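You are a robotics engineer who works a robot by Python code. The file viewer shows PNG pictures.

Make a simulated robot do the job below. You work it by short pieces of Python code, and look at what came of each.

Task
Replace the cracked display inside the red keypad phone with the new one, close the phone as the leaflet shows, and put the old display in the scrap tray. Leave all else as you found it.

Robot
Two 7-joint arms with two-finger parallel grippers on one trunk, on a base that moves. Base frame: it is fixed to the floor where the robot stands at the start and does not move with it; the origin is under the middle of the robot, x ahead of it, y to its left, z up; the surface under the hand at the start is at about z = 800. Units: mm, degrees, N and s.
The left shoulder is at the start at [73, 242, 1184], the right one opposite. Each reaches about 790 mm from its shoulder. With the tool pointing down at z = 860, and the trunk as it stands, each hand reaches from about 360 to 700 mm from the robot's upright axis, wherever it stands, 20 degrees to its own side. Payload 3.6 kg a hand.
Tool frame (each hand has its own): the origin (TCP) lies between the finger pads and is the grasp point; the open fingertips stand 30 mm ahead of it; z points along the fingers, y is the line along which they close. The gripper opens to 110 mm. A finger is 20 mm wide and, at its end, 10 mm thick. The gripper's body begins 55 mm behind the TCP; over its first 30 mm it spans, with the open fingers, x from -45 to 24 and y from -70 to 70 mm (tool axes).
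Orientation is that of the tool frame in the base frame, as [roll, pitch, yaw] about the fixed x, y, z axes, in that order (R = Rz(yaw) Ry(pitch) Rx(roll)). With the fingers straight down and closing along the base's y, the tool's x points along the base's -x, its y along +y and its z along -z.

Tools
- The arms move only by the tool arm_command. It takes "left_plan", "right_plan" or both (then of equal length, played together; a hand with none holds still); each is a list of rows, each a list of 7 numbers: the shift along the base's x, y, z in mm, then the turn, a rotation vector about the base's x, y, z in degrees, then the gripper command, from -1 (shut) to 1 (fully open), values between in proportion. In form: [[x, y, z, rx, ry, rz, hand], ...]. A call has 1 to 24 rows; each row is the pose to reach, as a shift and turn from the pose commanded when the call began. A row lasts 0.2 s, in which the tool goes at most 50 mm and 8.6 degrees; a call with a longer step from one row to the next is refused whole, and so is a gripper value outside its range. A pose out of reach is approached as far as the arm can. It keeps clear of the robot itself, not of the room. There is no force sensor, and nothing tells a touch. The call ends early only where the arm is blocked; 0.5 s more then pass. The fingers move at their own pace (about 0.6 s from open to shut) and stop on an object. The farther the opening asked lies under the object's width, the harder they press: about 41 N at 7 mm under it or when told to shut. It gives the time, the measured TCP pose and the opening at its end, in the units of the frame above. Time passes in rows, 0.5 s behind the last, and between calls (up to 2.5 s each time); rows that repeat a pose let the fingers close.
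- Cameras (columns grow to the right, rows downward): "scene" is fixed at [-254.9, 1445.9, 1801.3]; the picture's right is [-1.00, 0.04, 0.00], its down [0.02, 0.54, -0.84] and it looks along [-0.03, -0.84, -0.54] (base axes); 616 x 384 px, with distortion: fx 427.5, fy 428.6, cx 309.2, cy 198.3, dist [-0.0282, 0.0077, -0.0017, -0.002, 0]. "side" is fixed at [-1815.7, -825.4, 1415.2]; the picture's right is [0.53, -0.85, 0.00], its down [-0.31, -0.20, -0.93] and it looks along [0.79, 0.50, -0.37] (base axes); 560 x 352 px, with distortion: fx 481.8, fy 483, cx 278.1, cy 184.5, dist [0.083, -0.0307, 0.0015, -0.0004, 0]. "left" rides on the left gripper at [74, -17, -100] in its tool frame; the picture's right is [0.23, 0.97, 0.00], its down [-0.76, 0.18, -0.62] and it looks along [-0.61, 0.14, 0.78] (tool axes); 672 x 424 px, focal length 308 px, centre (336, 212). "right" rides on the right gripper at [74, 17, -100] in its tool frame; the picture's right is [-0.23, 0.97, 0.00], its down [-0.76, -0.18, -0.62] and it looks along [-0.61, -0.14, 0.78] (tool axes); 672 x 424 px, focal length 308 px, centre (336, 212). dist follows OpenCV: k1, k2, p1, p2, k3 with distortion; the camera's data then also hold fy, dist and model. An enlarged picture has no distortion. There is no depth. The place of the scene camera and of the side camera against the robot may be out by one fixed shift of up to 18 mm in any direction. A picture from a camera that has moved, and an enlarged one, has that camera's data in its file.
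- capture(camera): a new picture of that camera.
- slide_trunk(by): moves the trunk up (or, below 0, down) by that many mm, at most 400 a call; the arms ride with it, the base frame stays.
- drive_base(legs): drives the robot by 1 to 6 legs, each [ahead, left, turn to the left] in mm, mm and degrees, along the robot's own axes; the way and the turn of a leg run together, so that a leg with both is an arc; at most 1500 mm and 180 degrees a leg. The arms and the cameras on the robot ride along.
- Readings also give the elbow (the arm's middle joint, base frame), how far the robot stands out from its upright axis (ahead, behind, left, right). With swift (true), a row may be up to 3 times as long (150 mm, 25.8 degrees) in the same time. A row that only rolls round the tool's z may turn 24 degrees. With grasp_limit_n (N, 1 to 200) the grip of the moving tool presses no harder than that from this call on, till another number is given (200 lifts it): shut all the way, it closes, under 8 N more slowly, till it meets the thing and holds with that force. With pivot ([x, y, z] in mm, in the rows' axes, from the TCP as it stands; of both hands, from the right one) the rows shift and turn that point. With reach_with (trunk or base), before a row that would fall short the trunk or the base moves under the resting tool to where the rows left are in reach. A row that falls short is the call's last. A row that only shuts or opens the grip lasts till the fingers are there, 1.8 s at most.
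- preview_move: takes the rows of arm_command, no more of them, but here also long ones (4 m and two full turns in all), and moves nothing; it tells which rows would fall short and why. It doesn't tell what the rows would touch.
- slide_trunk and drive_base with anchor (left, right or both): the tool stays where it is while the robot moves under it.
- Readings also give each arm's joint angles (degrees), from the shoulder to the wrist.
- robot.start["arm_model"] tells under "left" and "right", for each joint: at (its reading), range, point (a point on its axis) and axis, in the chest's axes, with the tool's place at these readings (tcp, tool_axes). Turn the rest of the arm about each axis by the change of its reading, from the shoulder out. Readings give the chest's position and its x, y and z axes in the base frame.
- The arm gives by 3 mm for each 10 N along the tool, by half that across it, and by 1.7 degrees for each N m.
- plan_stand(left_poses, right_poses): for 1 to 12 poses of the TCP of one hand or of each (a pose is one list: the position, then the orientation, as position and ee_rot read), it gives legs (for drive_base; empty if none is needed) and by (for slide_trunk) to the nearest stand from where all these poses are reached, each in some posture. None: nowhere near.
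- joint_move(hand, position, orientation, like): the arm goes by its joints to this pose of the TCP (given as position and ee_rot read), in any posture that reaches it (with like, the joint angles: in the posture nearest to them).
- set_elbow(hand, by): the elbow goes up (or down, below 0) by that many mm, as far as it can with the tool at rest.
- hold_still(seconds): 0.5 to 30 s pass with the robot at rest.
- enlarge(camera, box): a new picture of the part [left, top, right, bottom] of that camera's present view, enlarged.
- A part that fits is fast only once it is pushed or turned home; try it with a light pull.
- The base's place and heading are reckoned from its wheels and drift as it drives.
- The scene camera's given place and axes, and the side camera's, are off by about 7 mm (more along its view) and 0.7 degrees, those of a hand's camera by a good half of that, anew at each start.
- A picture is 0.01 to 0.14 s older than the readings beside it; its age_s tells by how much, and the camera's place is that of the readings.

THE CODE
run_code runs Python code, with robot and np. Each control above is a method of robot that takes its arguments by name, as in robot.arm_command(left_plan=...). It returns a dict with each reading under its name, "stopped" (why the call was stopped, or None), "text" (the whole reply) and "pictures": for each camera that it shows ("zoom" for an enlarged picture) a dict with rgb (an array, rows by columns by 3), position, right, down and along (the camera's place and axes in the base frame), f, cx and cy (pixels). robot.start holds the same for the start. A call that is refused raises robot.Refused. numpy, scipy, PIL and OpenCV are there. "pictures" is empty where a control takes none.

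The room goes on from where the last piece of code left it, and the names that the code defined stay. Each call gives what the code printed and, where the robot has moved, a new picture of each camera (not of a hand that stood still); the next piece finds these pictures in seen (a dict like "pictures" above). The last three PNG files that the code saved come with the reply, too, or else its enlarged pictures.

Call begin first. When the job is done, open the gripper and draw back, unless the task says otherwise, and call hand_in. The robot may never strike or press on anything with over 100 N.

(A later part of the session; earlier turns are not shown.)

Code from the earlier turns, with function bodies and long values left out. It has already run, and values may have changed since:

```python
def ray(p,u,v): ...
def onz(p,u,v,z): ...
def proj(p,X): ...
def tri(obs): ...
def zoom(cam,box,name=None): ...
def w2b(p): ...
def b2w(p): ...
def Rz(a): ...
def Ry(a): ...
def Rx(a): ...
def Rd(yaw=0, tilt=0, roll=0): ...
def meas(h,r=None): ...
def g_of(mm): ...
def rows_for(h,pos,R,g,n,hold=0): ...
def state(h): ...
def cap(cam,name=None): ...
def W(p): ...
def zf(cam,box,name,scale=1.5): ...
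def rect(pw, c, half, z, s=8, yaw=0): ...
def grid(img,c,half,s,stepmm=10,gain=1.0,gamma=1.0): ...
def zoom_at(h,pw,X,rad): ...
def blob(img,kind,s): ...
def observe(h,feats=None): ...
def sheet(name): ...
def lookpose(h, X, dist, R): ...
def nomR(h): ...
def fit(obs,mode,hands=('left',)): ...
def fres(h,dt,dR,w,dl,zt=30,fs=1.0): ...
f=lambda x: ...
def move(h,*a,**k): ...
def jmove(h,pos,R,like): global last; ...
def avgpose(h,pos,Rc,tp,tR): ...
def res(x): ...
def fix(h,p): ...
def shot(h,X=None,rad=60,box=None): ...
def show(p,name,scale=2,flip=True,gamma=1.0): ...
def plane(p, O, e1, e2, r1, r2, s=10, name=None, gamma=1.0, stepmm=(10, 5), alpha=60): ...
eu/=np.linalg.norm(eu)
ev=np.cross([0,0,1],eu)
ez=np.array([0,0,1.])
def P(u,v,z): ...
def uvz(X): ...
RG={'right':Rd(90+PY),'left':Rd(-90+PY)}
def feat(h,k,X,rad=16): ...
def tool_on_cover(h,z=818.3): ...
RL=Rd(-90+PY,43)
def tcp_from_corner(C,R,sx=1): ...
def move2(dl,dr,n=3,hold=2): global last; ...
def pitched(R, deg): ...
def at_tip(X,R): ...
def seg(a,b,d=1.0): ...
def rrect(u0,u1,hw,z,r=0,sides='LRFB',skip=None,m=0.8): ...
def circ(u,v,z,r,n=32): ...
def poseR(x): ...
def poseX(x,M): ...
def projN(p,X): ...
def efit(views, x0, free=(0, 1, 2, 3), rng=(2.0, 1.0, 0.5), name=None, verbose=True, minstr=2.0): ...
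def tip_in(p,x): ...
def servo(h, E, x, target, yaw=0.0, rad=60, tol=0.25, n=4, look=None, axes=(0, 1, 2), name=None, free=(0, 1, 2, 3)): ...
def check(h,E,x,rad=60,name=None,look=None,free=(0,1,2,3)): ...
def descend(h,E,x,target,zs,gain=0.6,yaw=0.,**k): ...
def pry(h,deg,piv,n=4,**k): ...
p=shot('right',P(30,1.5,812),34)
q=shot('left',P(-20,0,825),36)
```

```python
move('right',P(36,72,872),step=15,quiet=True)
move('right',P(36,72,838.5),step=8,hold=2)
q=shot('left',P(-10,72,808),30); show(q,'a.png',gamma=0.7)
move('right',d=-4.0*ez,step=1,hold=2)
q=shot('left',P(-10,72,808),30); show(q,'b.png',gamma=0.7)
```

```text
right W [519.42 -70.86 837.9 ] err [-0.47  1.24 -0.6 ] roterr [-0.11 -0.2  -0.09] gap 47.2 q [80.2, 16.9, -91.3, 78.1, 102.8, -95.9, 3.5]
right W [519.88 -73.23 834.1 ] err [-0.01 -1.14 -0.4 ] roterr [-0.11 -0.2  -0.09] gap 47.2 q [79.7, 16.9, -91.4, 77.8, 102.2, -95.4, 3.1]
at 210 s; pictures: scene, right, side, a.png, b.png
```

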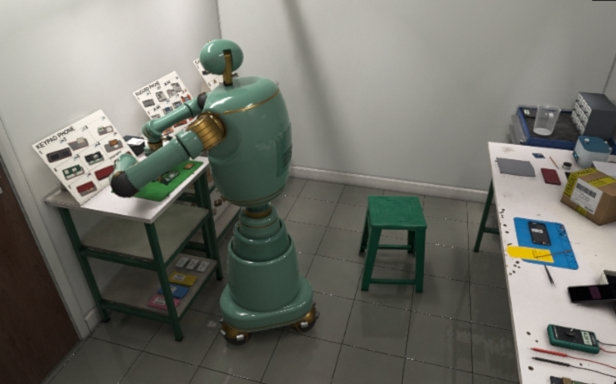

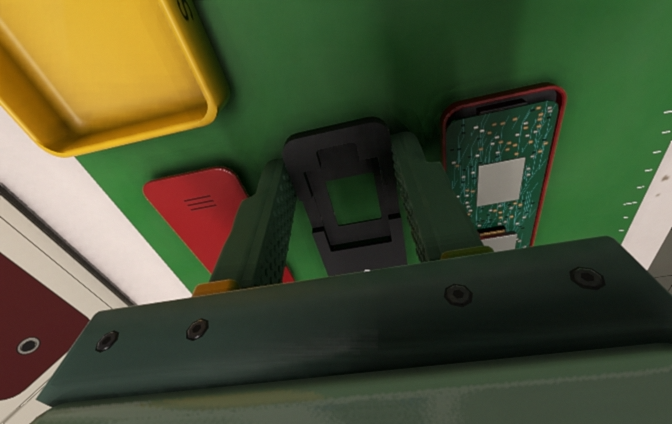

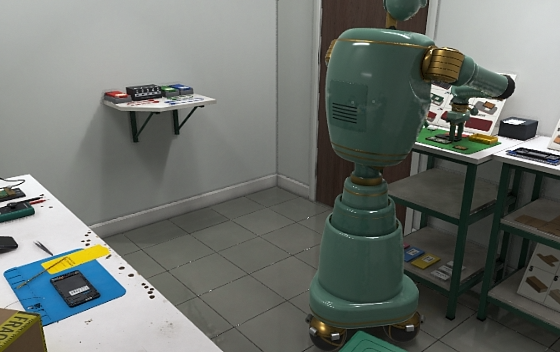

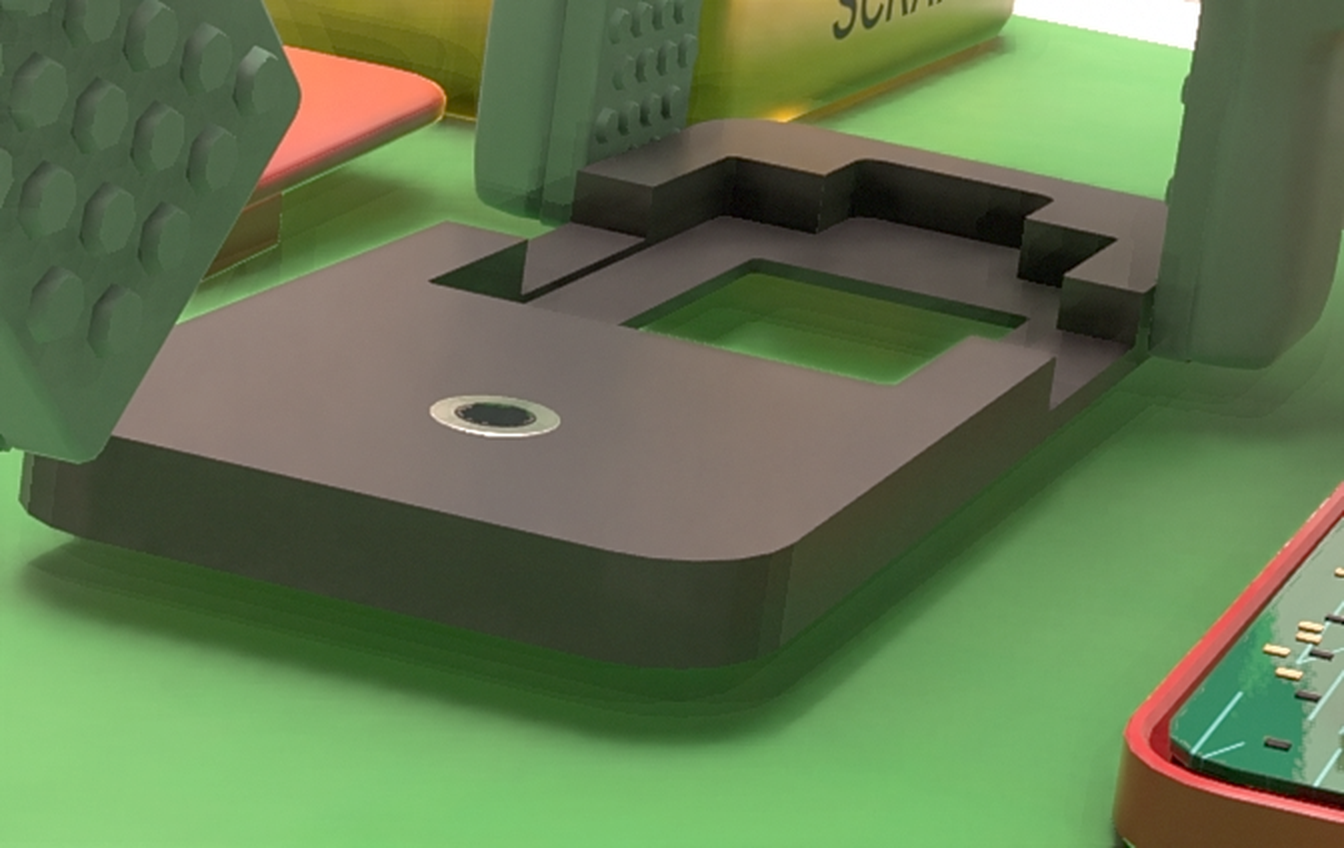

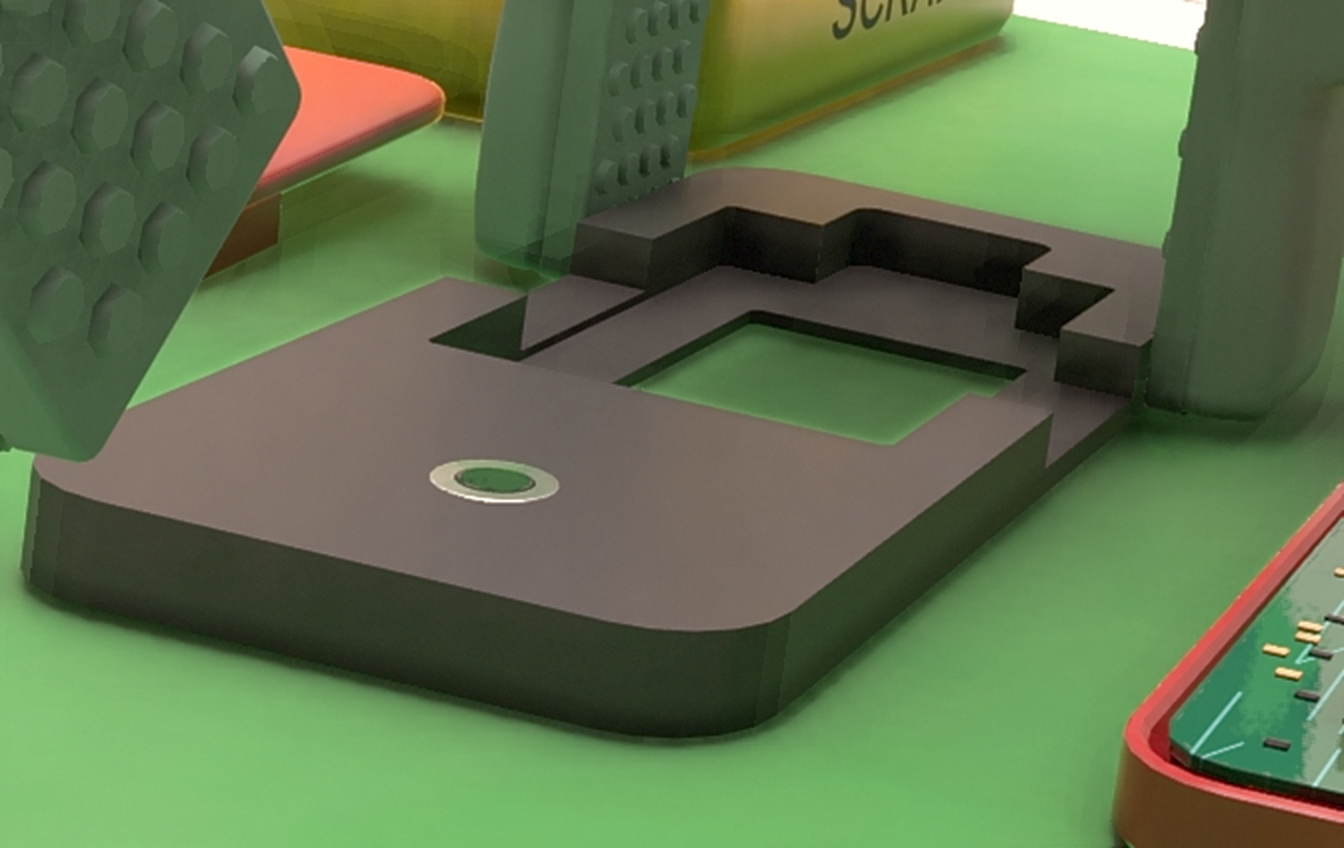

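```python
move('right',gap=58,hold=4,quiet=True)
move('right',d=40*ez,step=10,quiet=True)
move('right',P(-8,2,880),RG['right'],gap=90,hold=2)
p=shot('right',P(3,2,808),62); pBd=p
SHELL=rrect(-56,56,24,0,8,'LFB')
xs=efit([(p,SHELL)],[-0.8,2,808.4,0.1],name='a.png')
R_=poseR(xs)
plane(p,P(*xs[:3]),R_[:,0],R_[:,1],(-62,62),(-32,32),11,'b.png',stepmm=(5,5),gamma=0.7)
```

```text
right W [451.48 -27.11 880.7 ] err [ 0.02 -1.42  0.7 ] roterr [-0.11 -0.2   0.09] gap 90.1 q [85.4, 15.7, -94.5, 94.7, 107.4, -100.2, 22.9]
fit [ -0.74   3.8  809.37   0.16   0.     0.  ] n 231 / 231 inl 231 med 0.029
at 213 s; pictures: scene, right, side, a.png, b.png
```

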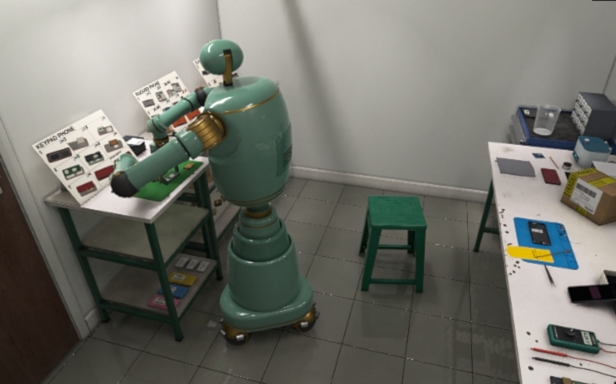

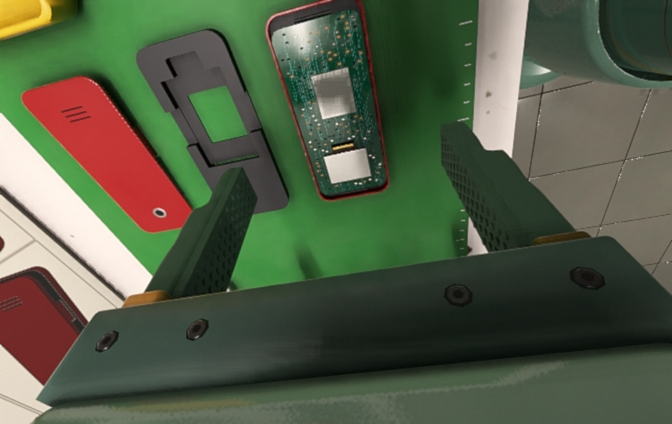

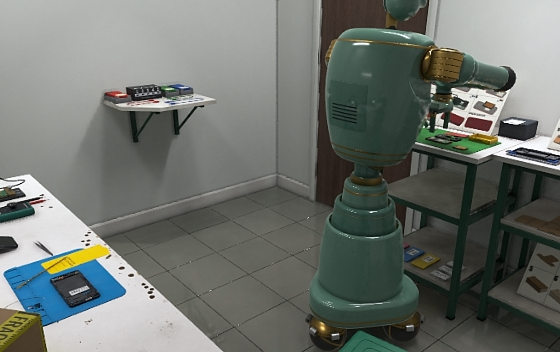

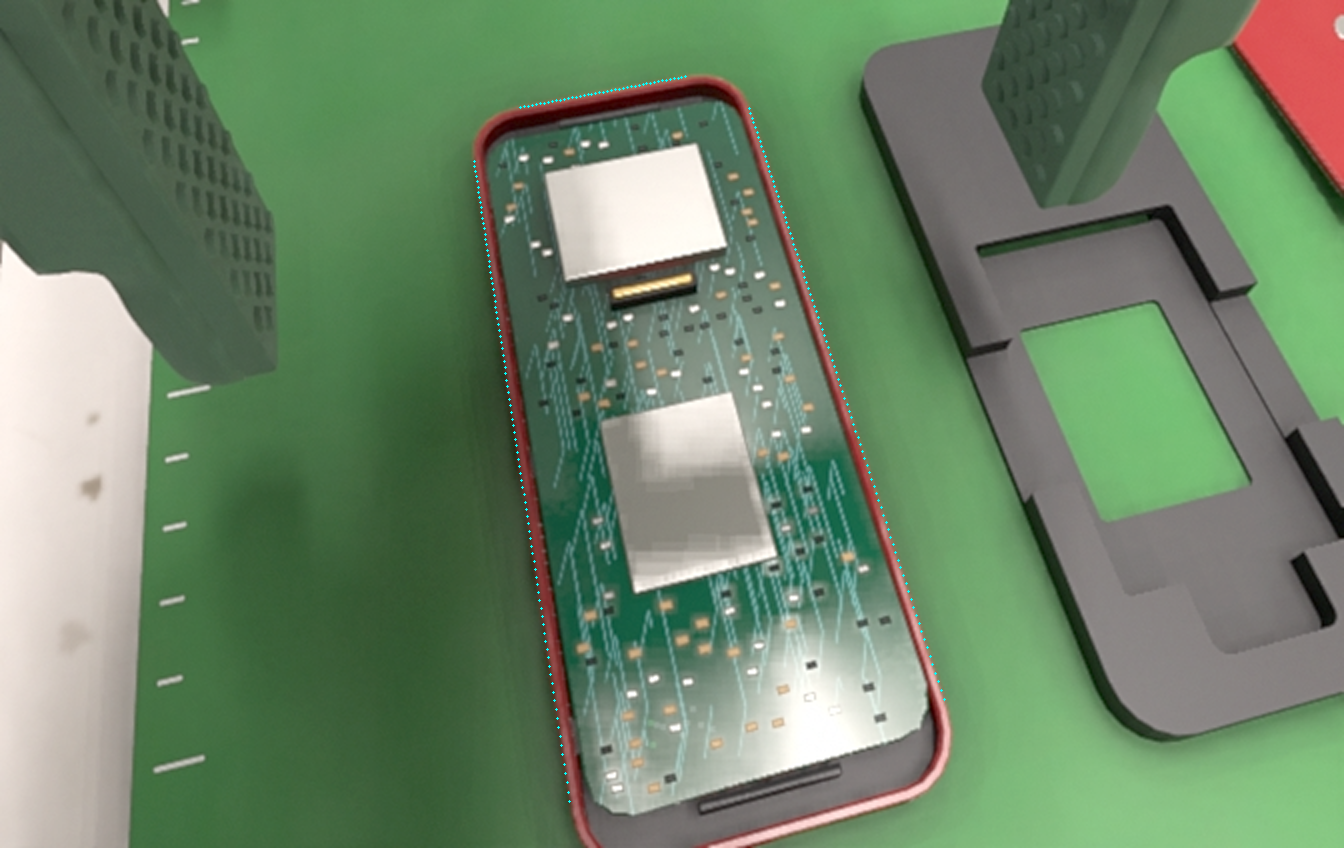

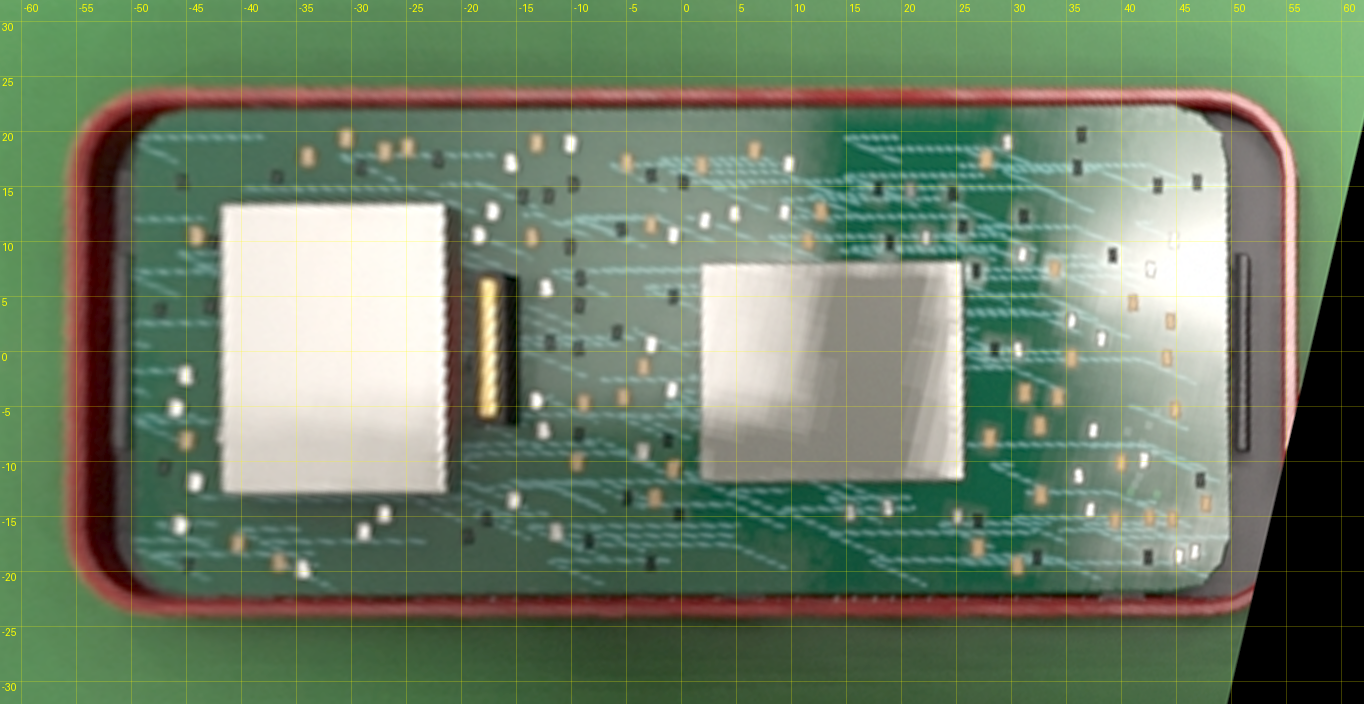

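```python
q=shot('left',P(-20,3,808),24)
xs_l=efit([(q,rrect(-56,56,24,0,8,'FB')+seg((56,-15,0),(56,15,0))+seg((-56,-15,-0.3),(-56,15,-0.3),.5))],xs,name='a.png')
R_=poseR(xs_l); O=P(*xs_l[:3])
plane(q,O-39.7*R_[:,0],-R_[:,1],ez,(-26,26),(-8,12),24,'b.png',stepmm=(2,1),gamma=0.7,alpha=40)
CAN=rrect(-10,10,13,0,0,'LRFB')
print(efit([(pBd,CAN)],[xs[0]-29.6,xs[1],xs[2]+3.6,0.1]))
CAN2=rrect(-12,12,10,0,0,'LRFB')
print(efit([(pBd,CAN2)],[xs[0]+14,xs[1]-2,xs[2]+0.6,0.1]))
```

```text
fit [  9.18   4.02 806.27   0.31   0.     0.  ] n 262 / 278 inl 261 med 0.024
fit [-31.48   3.88 810.98   0.34   0.     0.  ] n 104 / 104 inl 104 med 0.039
[-31.48   3.88 810.98   0.34   0.     0.  ]
fit [ 12.21   2.2  807.05   0.57   0.     0.  ] n 96 / 96 inl 93 med 0.033
[ 12.21   2.2  807.05   0.57   0.     0.  ]
at 213 s; pictures: a.png, b.png
```

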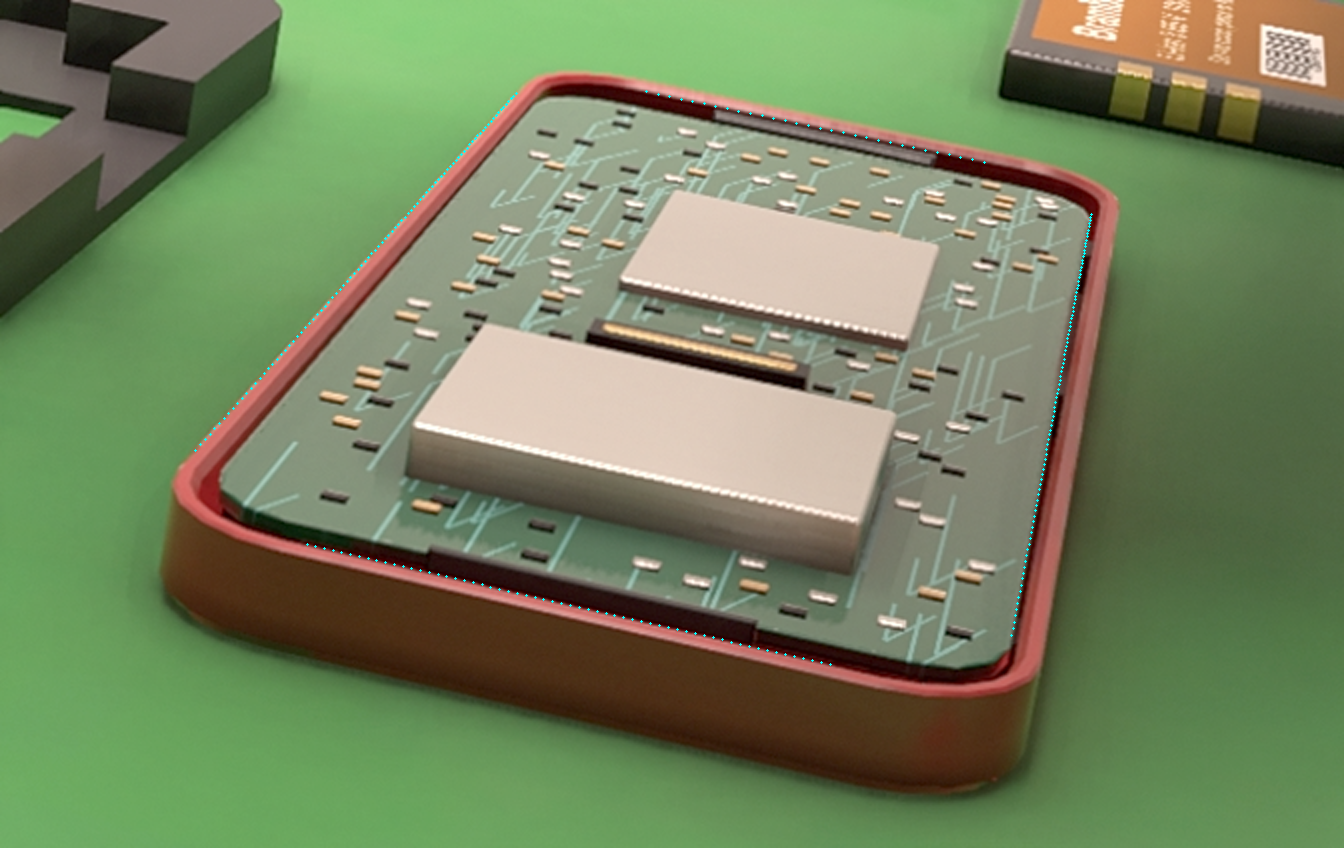

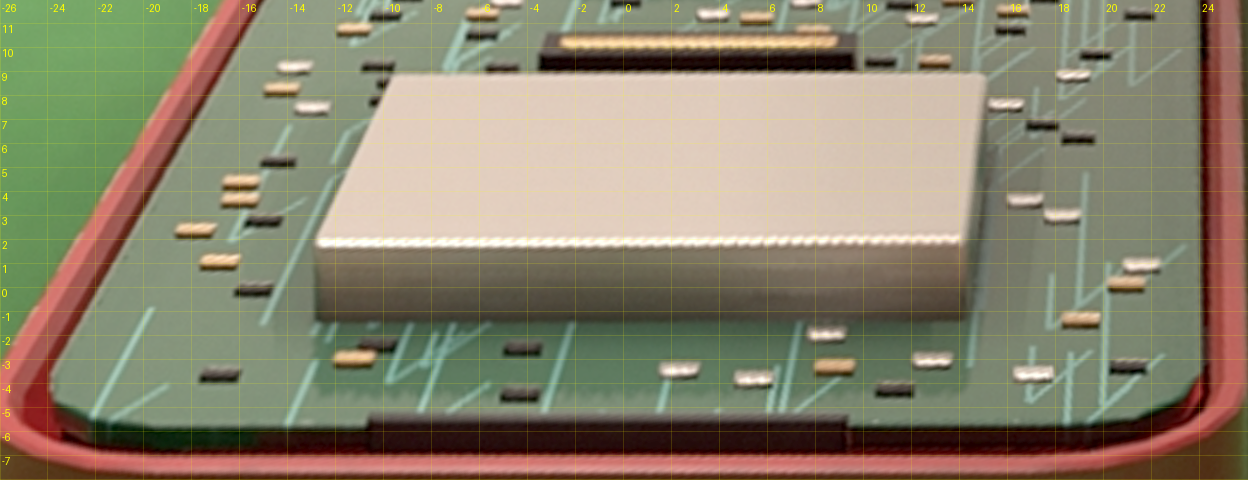

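```python
SH2=seg((-56,-15,0),(-56,15,0),.6)+seg((-18,24,0),(34,24,0))+seg((0,-24,0),(34,-24,0))
def shift(E,d): return [(e[0]+np.array(d,float),e[1]) for e in E]
move('right',P(-30.8,3.3,848),gap=34,hold=3,step=10)
xs,t,p=descend('right',SH2,[-0.8,3.3,808.7,0.15],(-30,0),[5.0],name='a.png',look=(-10,3,809),rad=55)
R_=poseR(xs)
plane(p,P(*xs[:3])+3.2*ez,R_[:,0],R_[:,1],(-62,40),(-32,32),11,'b.png',stepmm=(5,5),gamma=0.7)
```

```text
right W [453.04  -4.42 848.5 ] err [-0.51 -1.46  0.5 ] roterr [-0.   -0.   -0.21] gap 34.1 q [81.5, 10.8, -95.2, 88.1, 103.1, -97.6, 20.7]
  part [ -1.06   3.78 809.63  -0.06   0.     0.  ] tip [-29.58  -0.46   8.94  -0.17  -0.05   0.03]
  part [ -1.64   2.53 809.31   0.05   0.     0.  ] tip [-29.72   0.02   4.63  -0.2   -0.04  -0.01]
at 216 s; pictures: scene, right, side, a.png, b.png
```

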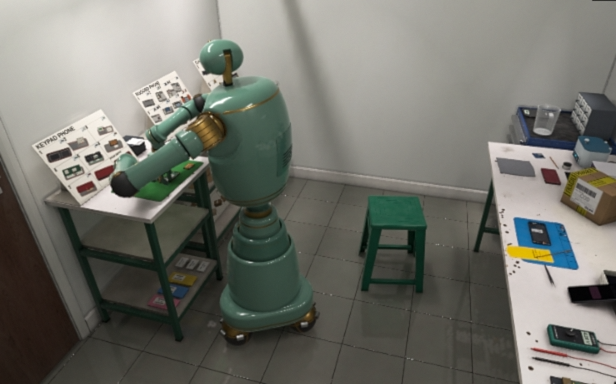

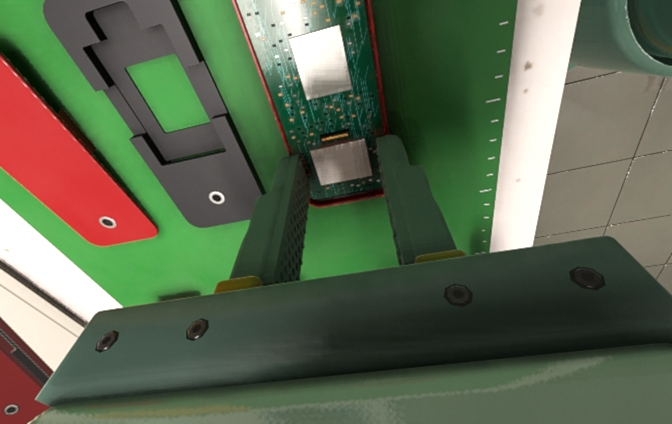

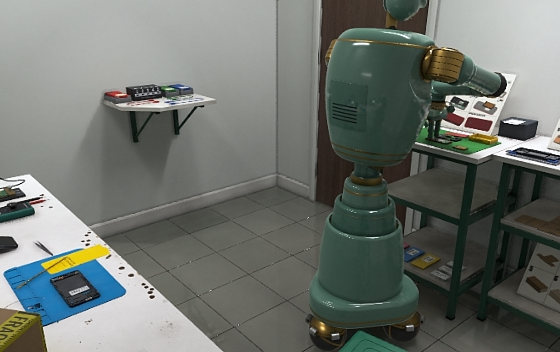

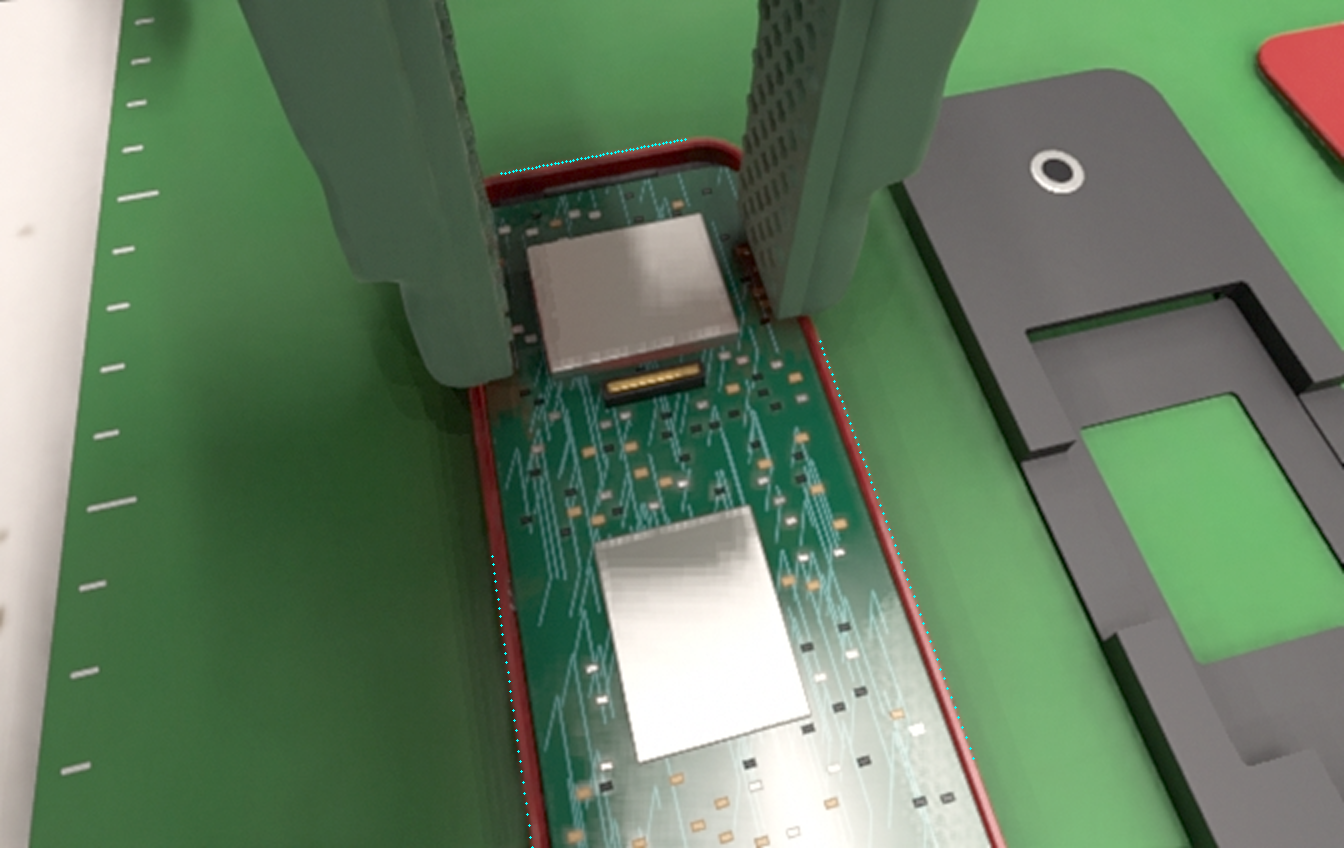

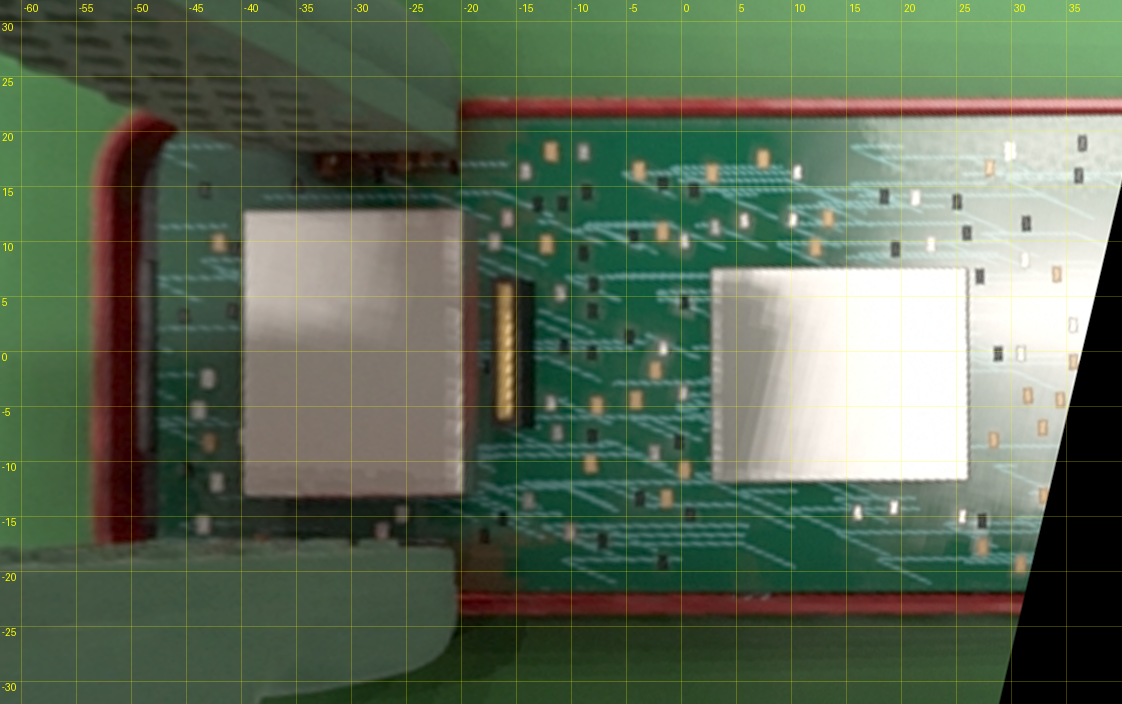

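```python
xs,t,p=descend('right',SH2,xs,(-30,0),[0.4],look=(-10,3,809),rad=55)
q=shot('left',P(-30,3,812),22); show(q,'a.png',gamma=0.7)
```

```text
part [ -1.66   2.53 809.29   0.06   0.     0.  ] tip [-29.7    0.02   4.66  -0.21  -0.04  -0.01]
  part [ -1.3    3.18 809.01   0.21   0.     0.  ] tip [-30.5    1.06   1.03   0.09  -0.04  -0.07]
at 218 s; pictures: scene, right, side, a.png
```

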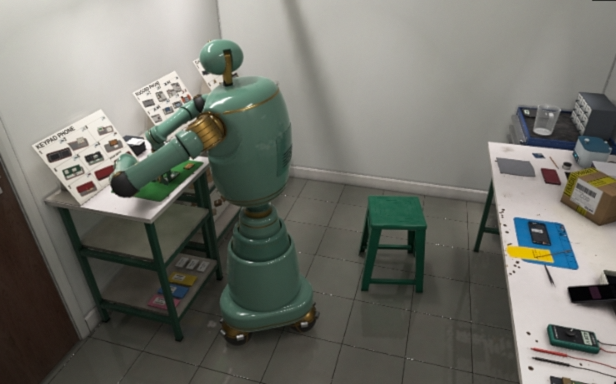

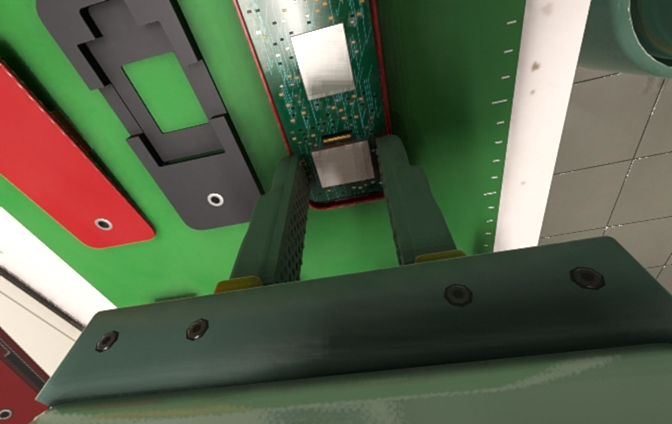

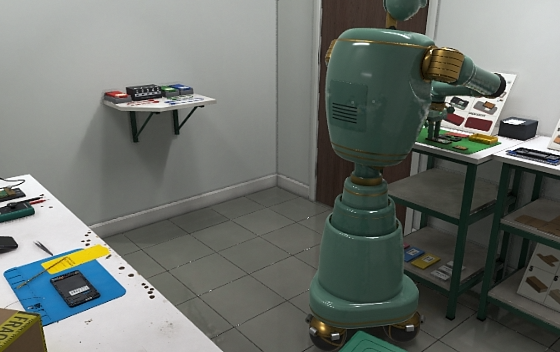

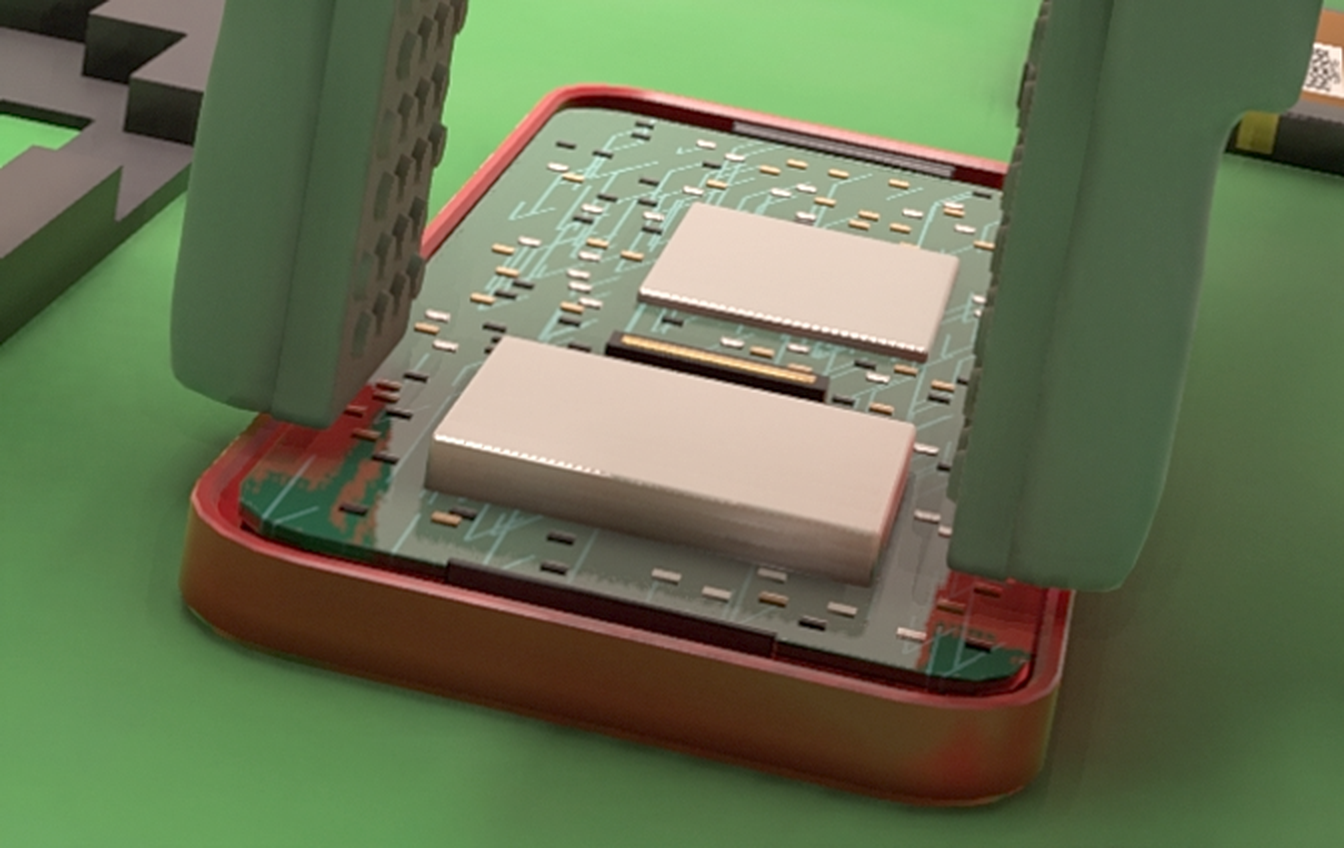

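```python
move('right',d=-1.1*ez-0.6*ev+0.3*eu,hold=2,quiet=True); xs,t,p=check('right',SH2,xs,look=(-10,3,809),rad=55)
q=shot('left',P(-30,3,812),22); show(q,'a.png',gamma=0.7)
```

```text
part [ -0.85   2.87 808.68   0.02   0.     0.  ] tip [-30.7    0.66   0.11   0.3   -0.04  -0.04]
at 218 s; pictures: scene, side, a.png
```

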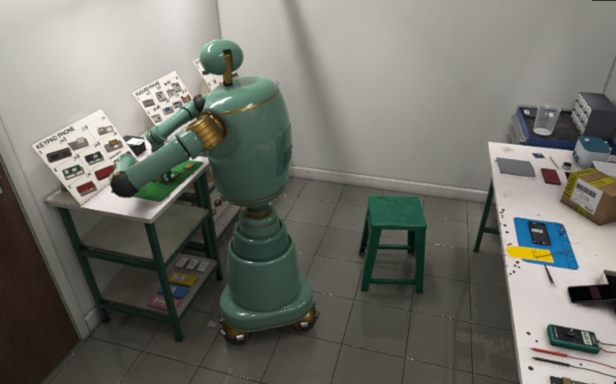

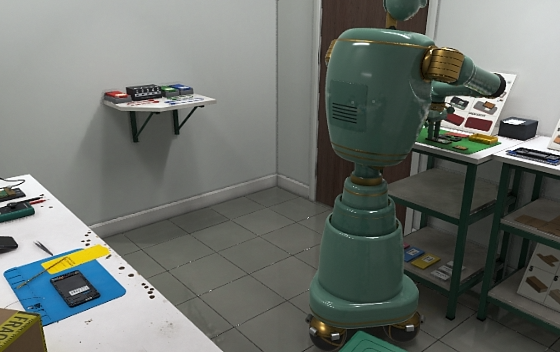

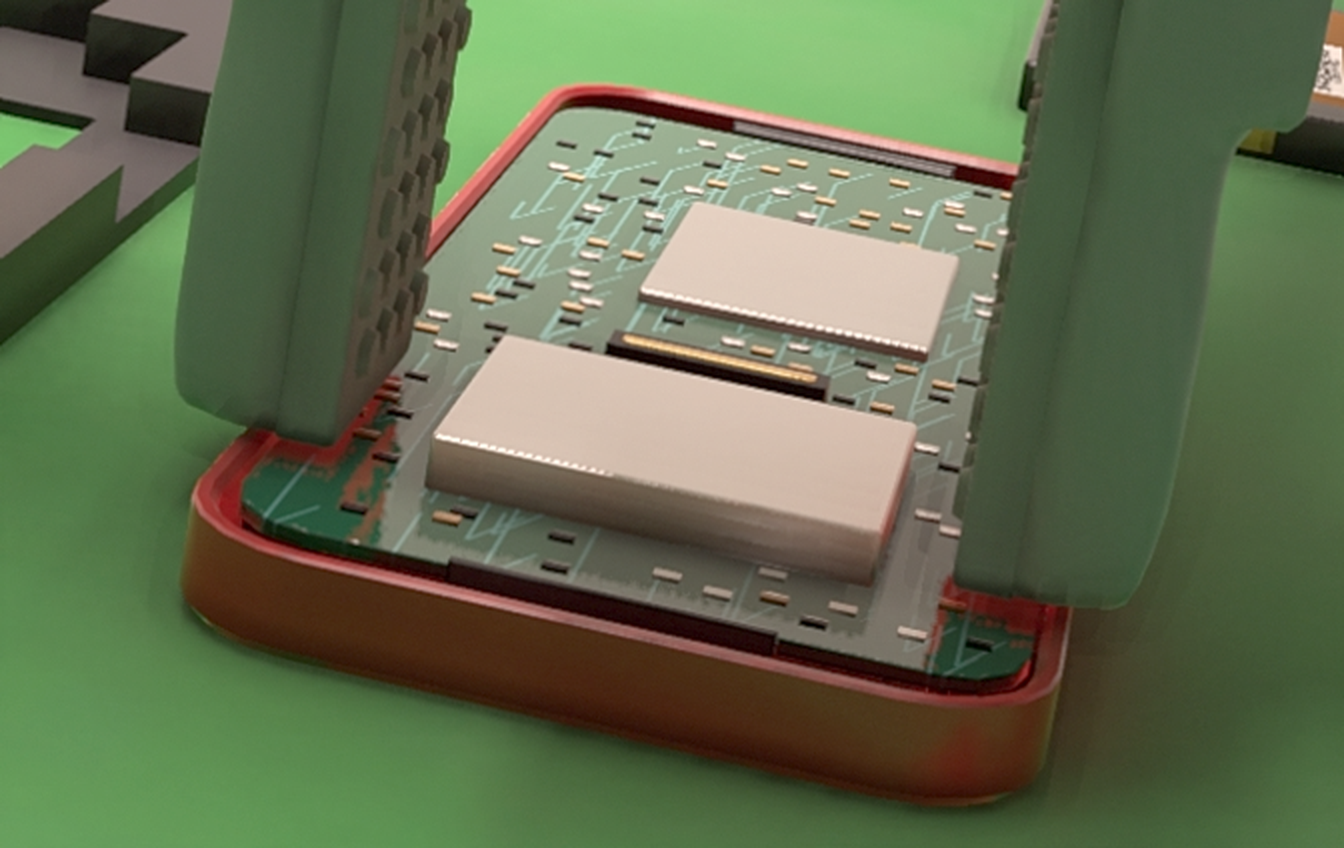

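```python
move('right',d=-0.3*ez-0.4*ev+0.3*eu,hold=1,quiet=True)
move('right',gap=0,hold=7,grasp_limit_n=15); xs,t,p=check('right',SH2,xs,look=(-10,3,809),rad=55); pBd0=p; xs0=xs.copy()
qBd0=shot('left',P(-30,3,812),22); show(qBd0,'a.png',gamma=0.7)
move('right',d=3*ez,step=0.7,hold=2)
q=shot('left',P(-30,3,812),22); show(q,'b.png',gamma=0.7)
```

```text
right W [452.07  -3.05 839.3 ] err [-0.73  0.04  0.9 ] roterr [0.   0.1  0.06] gap 25.4 q [80.3, 10.5, -95.4, 87.0, 101.9, -96.8, 19.3]
  part [  0.32   1.86 809.34   0.27   0.     0.  ] tip [-30.3    0.36   0.04  -0.01  -0.07  -0.13]
right W [452.16  -3.65 840.9 ] err [-0.64 -0.56 -0.5 ] roterr [0.   0.1  0.06] gap 25.4 q [80.6, 10.7, -95.3, 87.4, 102.1, -97.0, 19.5]
at 223 s; pictures: scene, right, side, a.png, b.png
```

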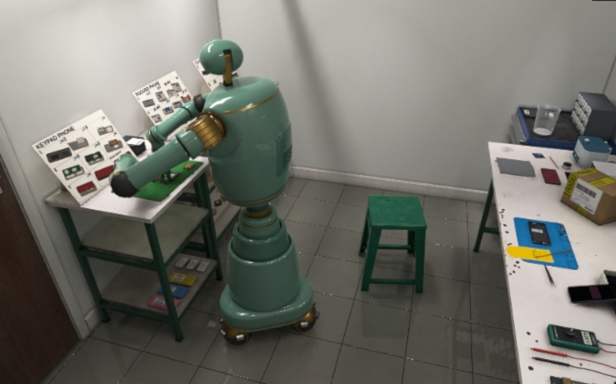

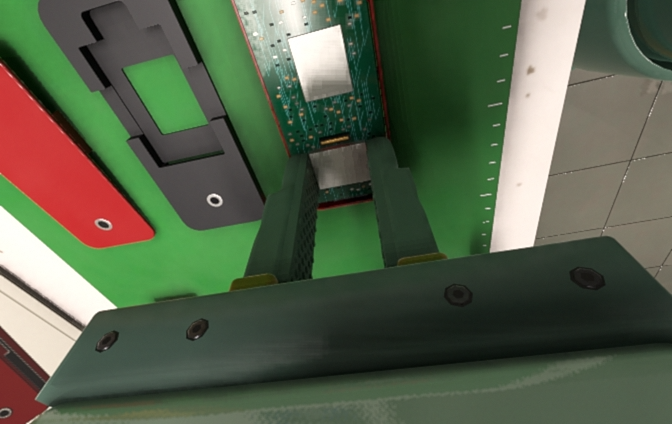

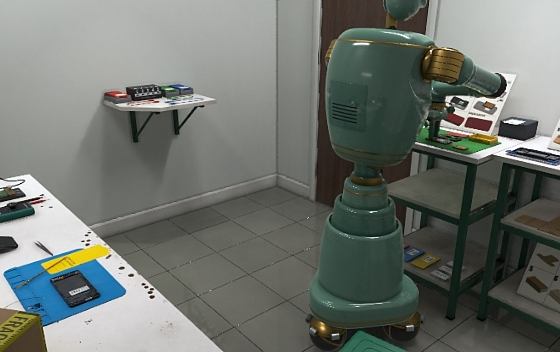

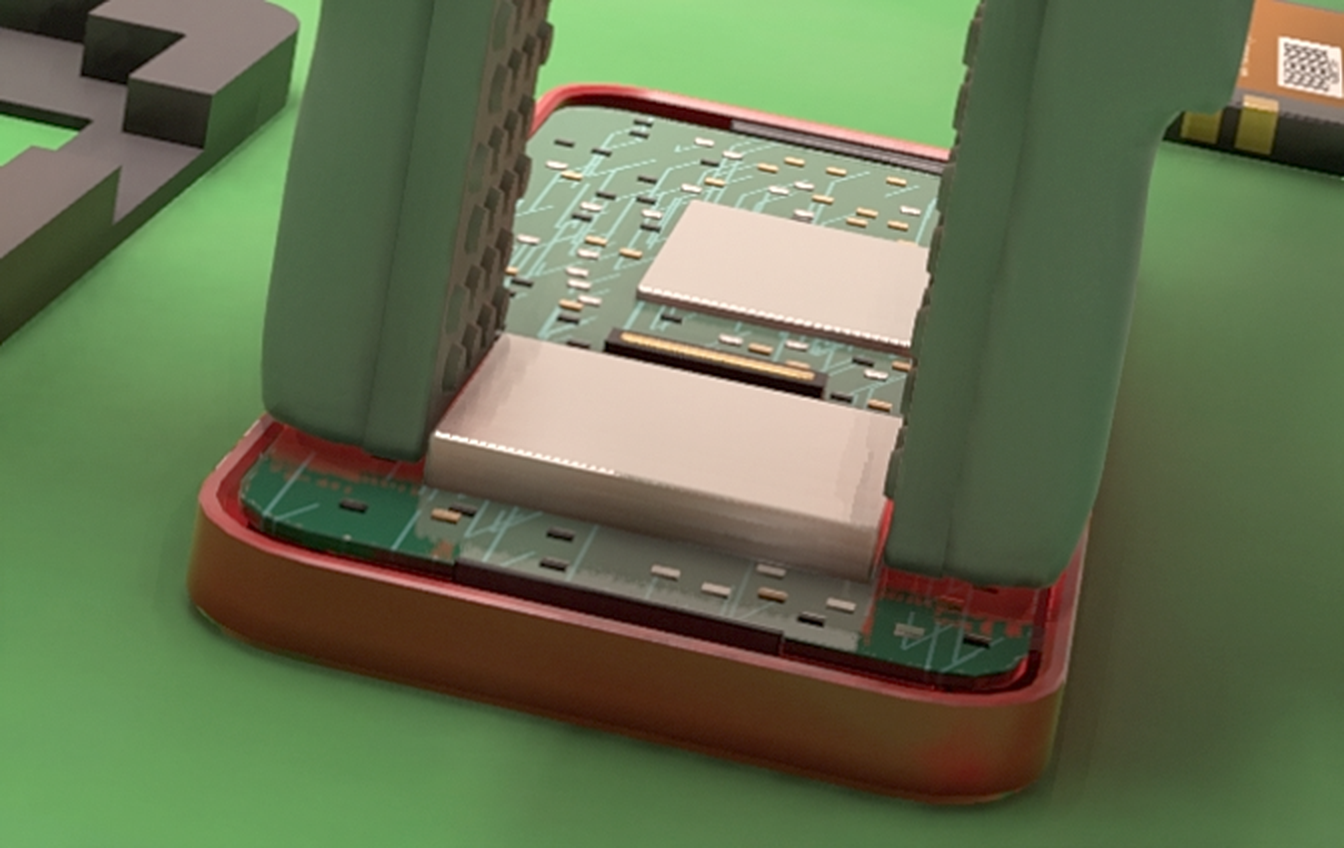

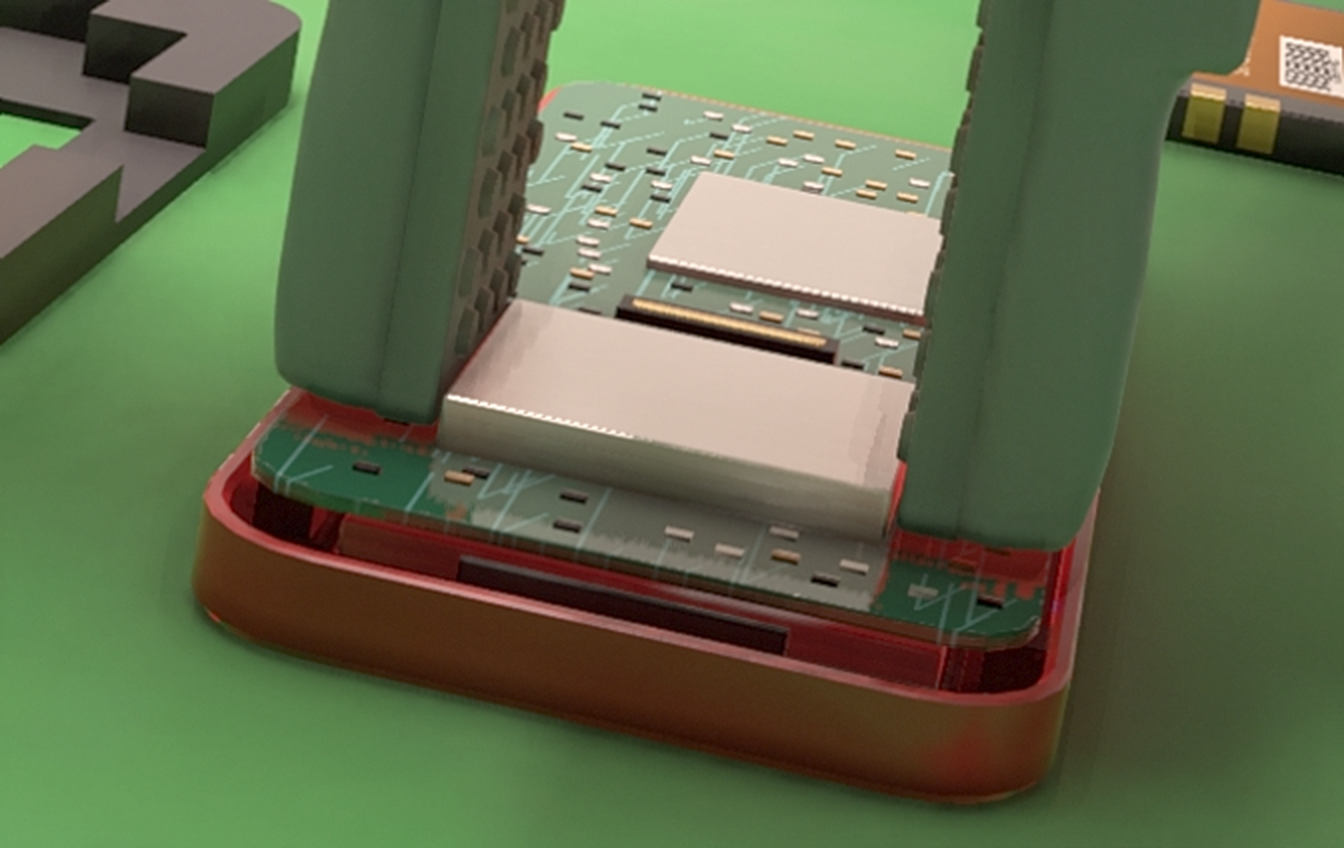

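```python
move('right',d=5*ez,step=1.5,quiet=True)
move('right',d=27*ez,step=7,hold=1,quiet=True)
q=shot('left',P(-20,3,825),34); show(q,'a.png',gamma=0.7)
move('right',P(90,45,872),step=15,quiet=True)
move('right',P(90,45,839),step=8,hold=2)
q=shot('left',P(100,45,808),26); show(q,'b.png',gamma=0.7); zoom('side',[440,122,488,152],'c.png')
```

```text
right W [ 489.97 -126.48  838.  ] err [-1.07 -1.35 -1.  ] roterr [0.   0.1  0.06] gap 25.4 q [79.5, 28.4, -92.1, 91.6, 101.6, -95.2, 4.9]
at 229 s; pictures: scene, right, side, a.png, b.png, c.png
```

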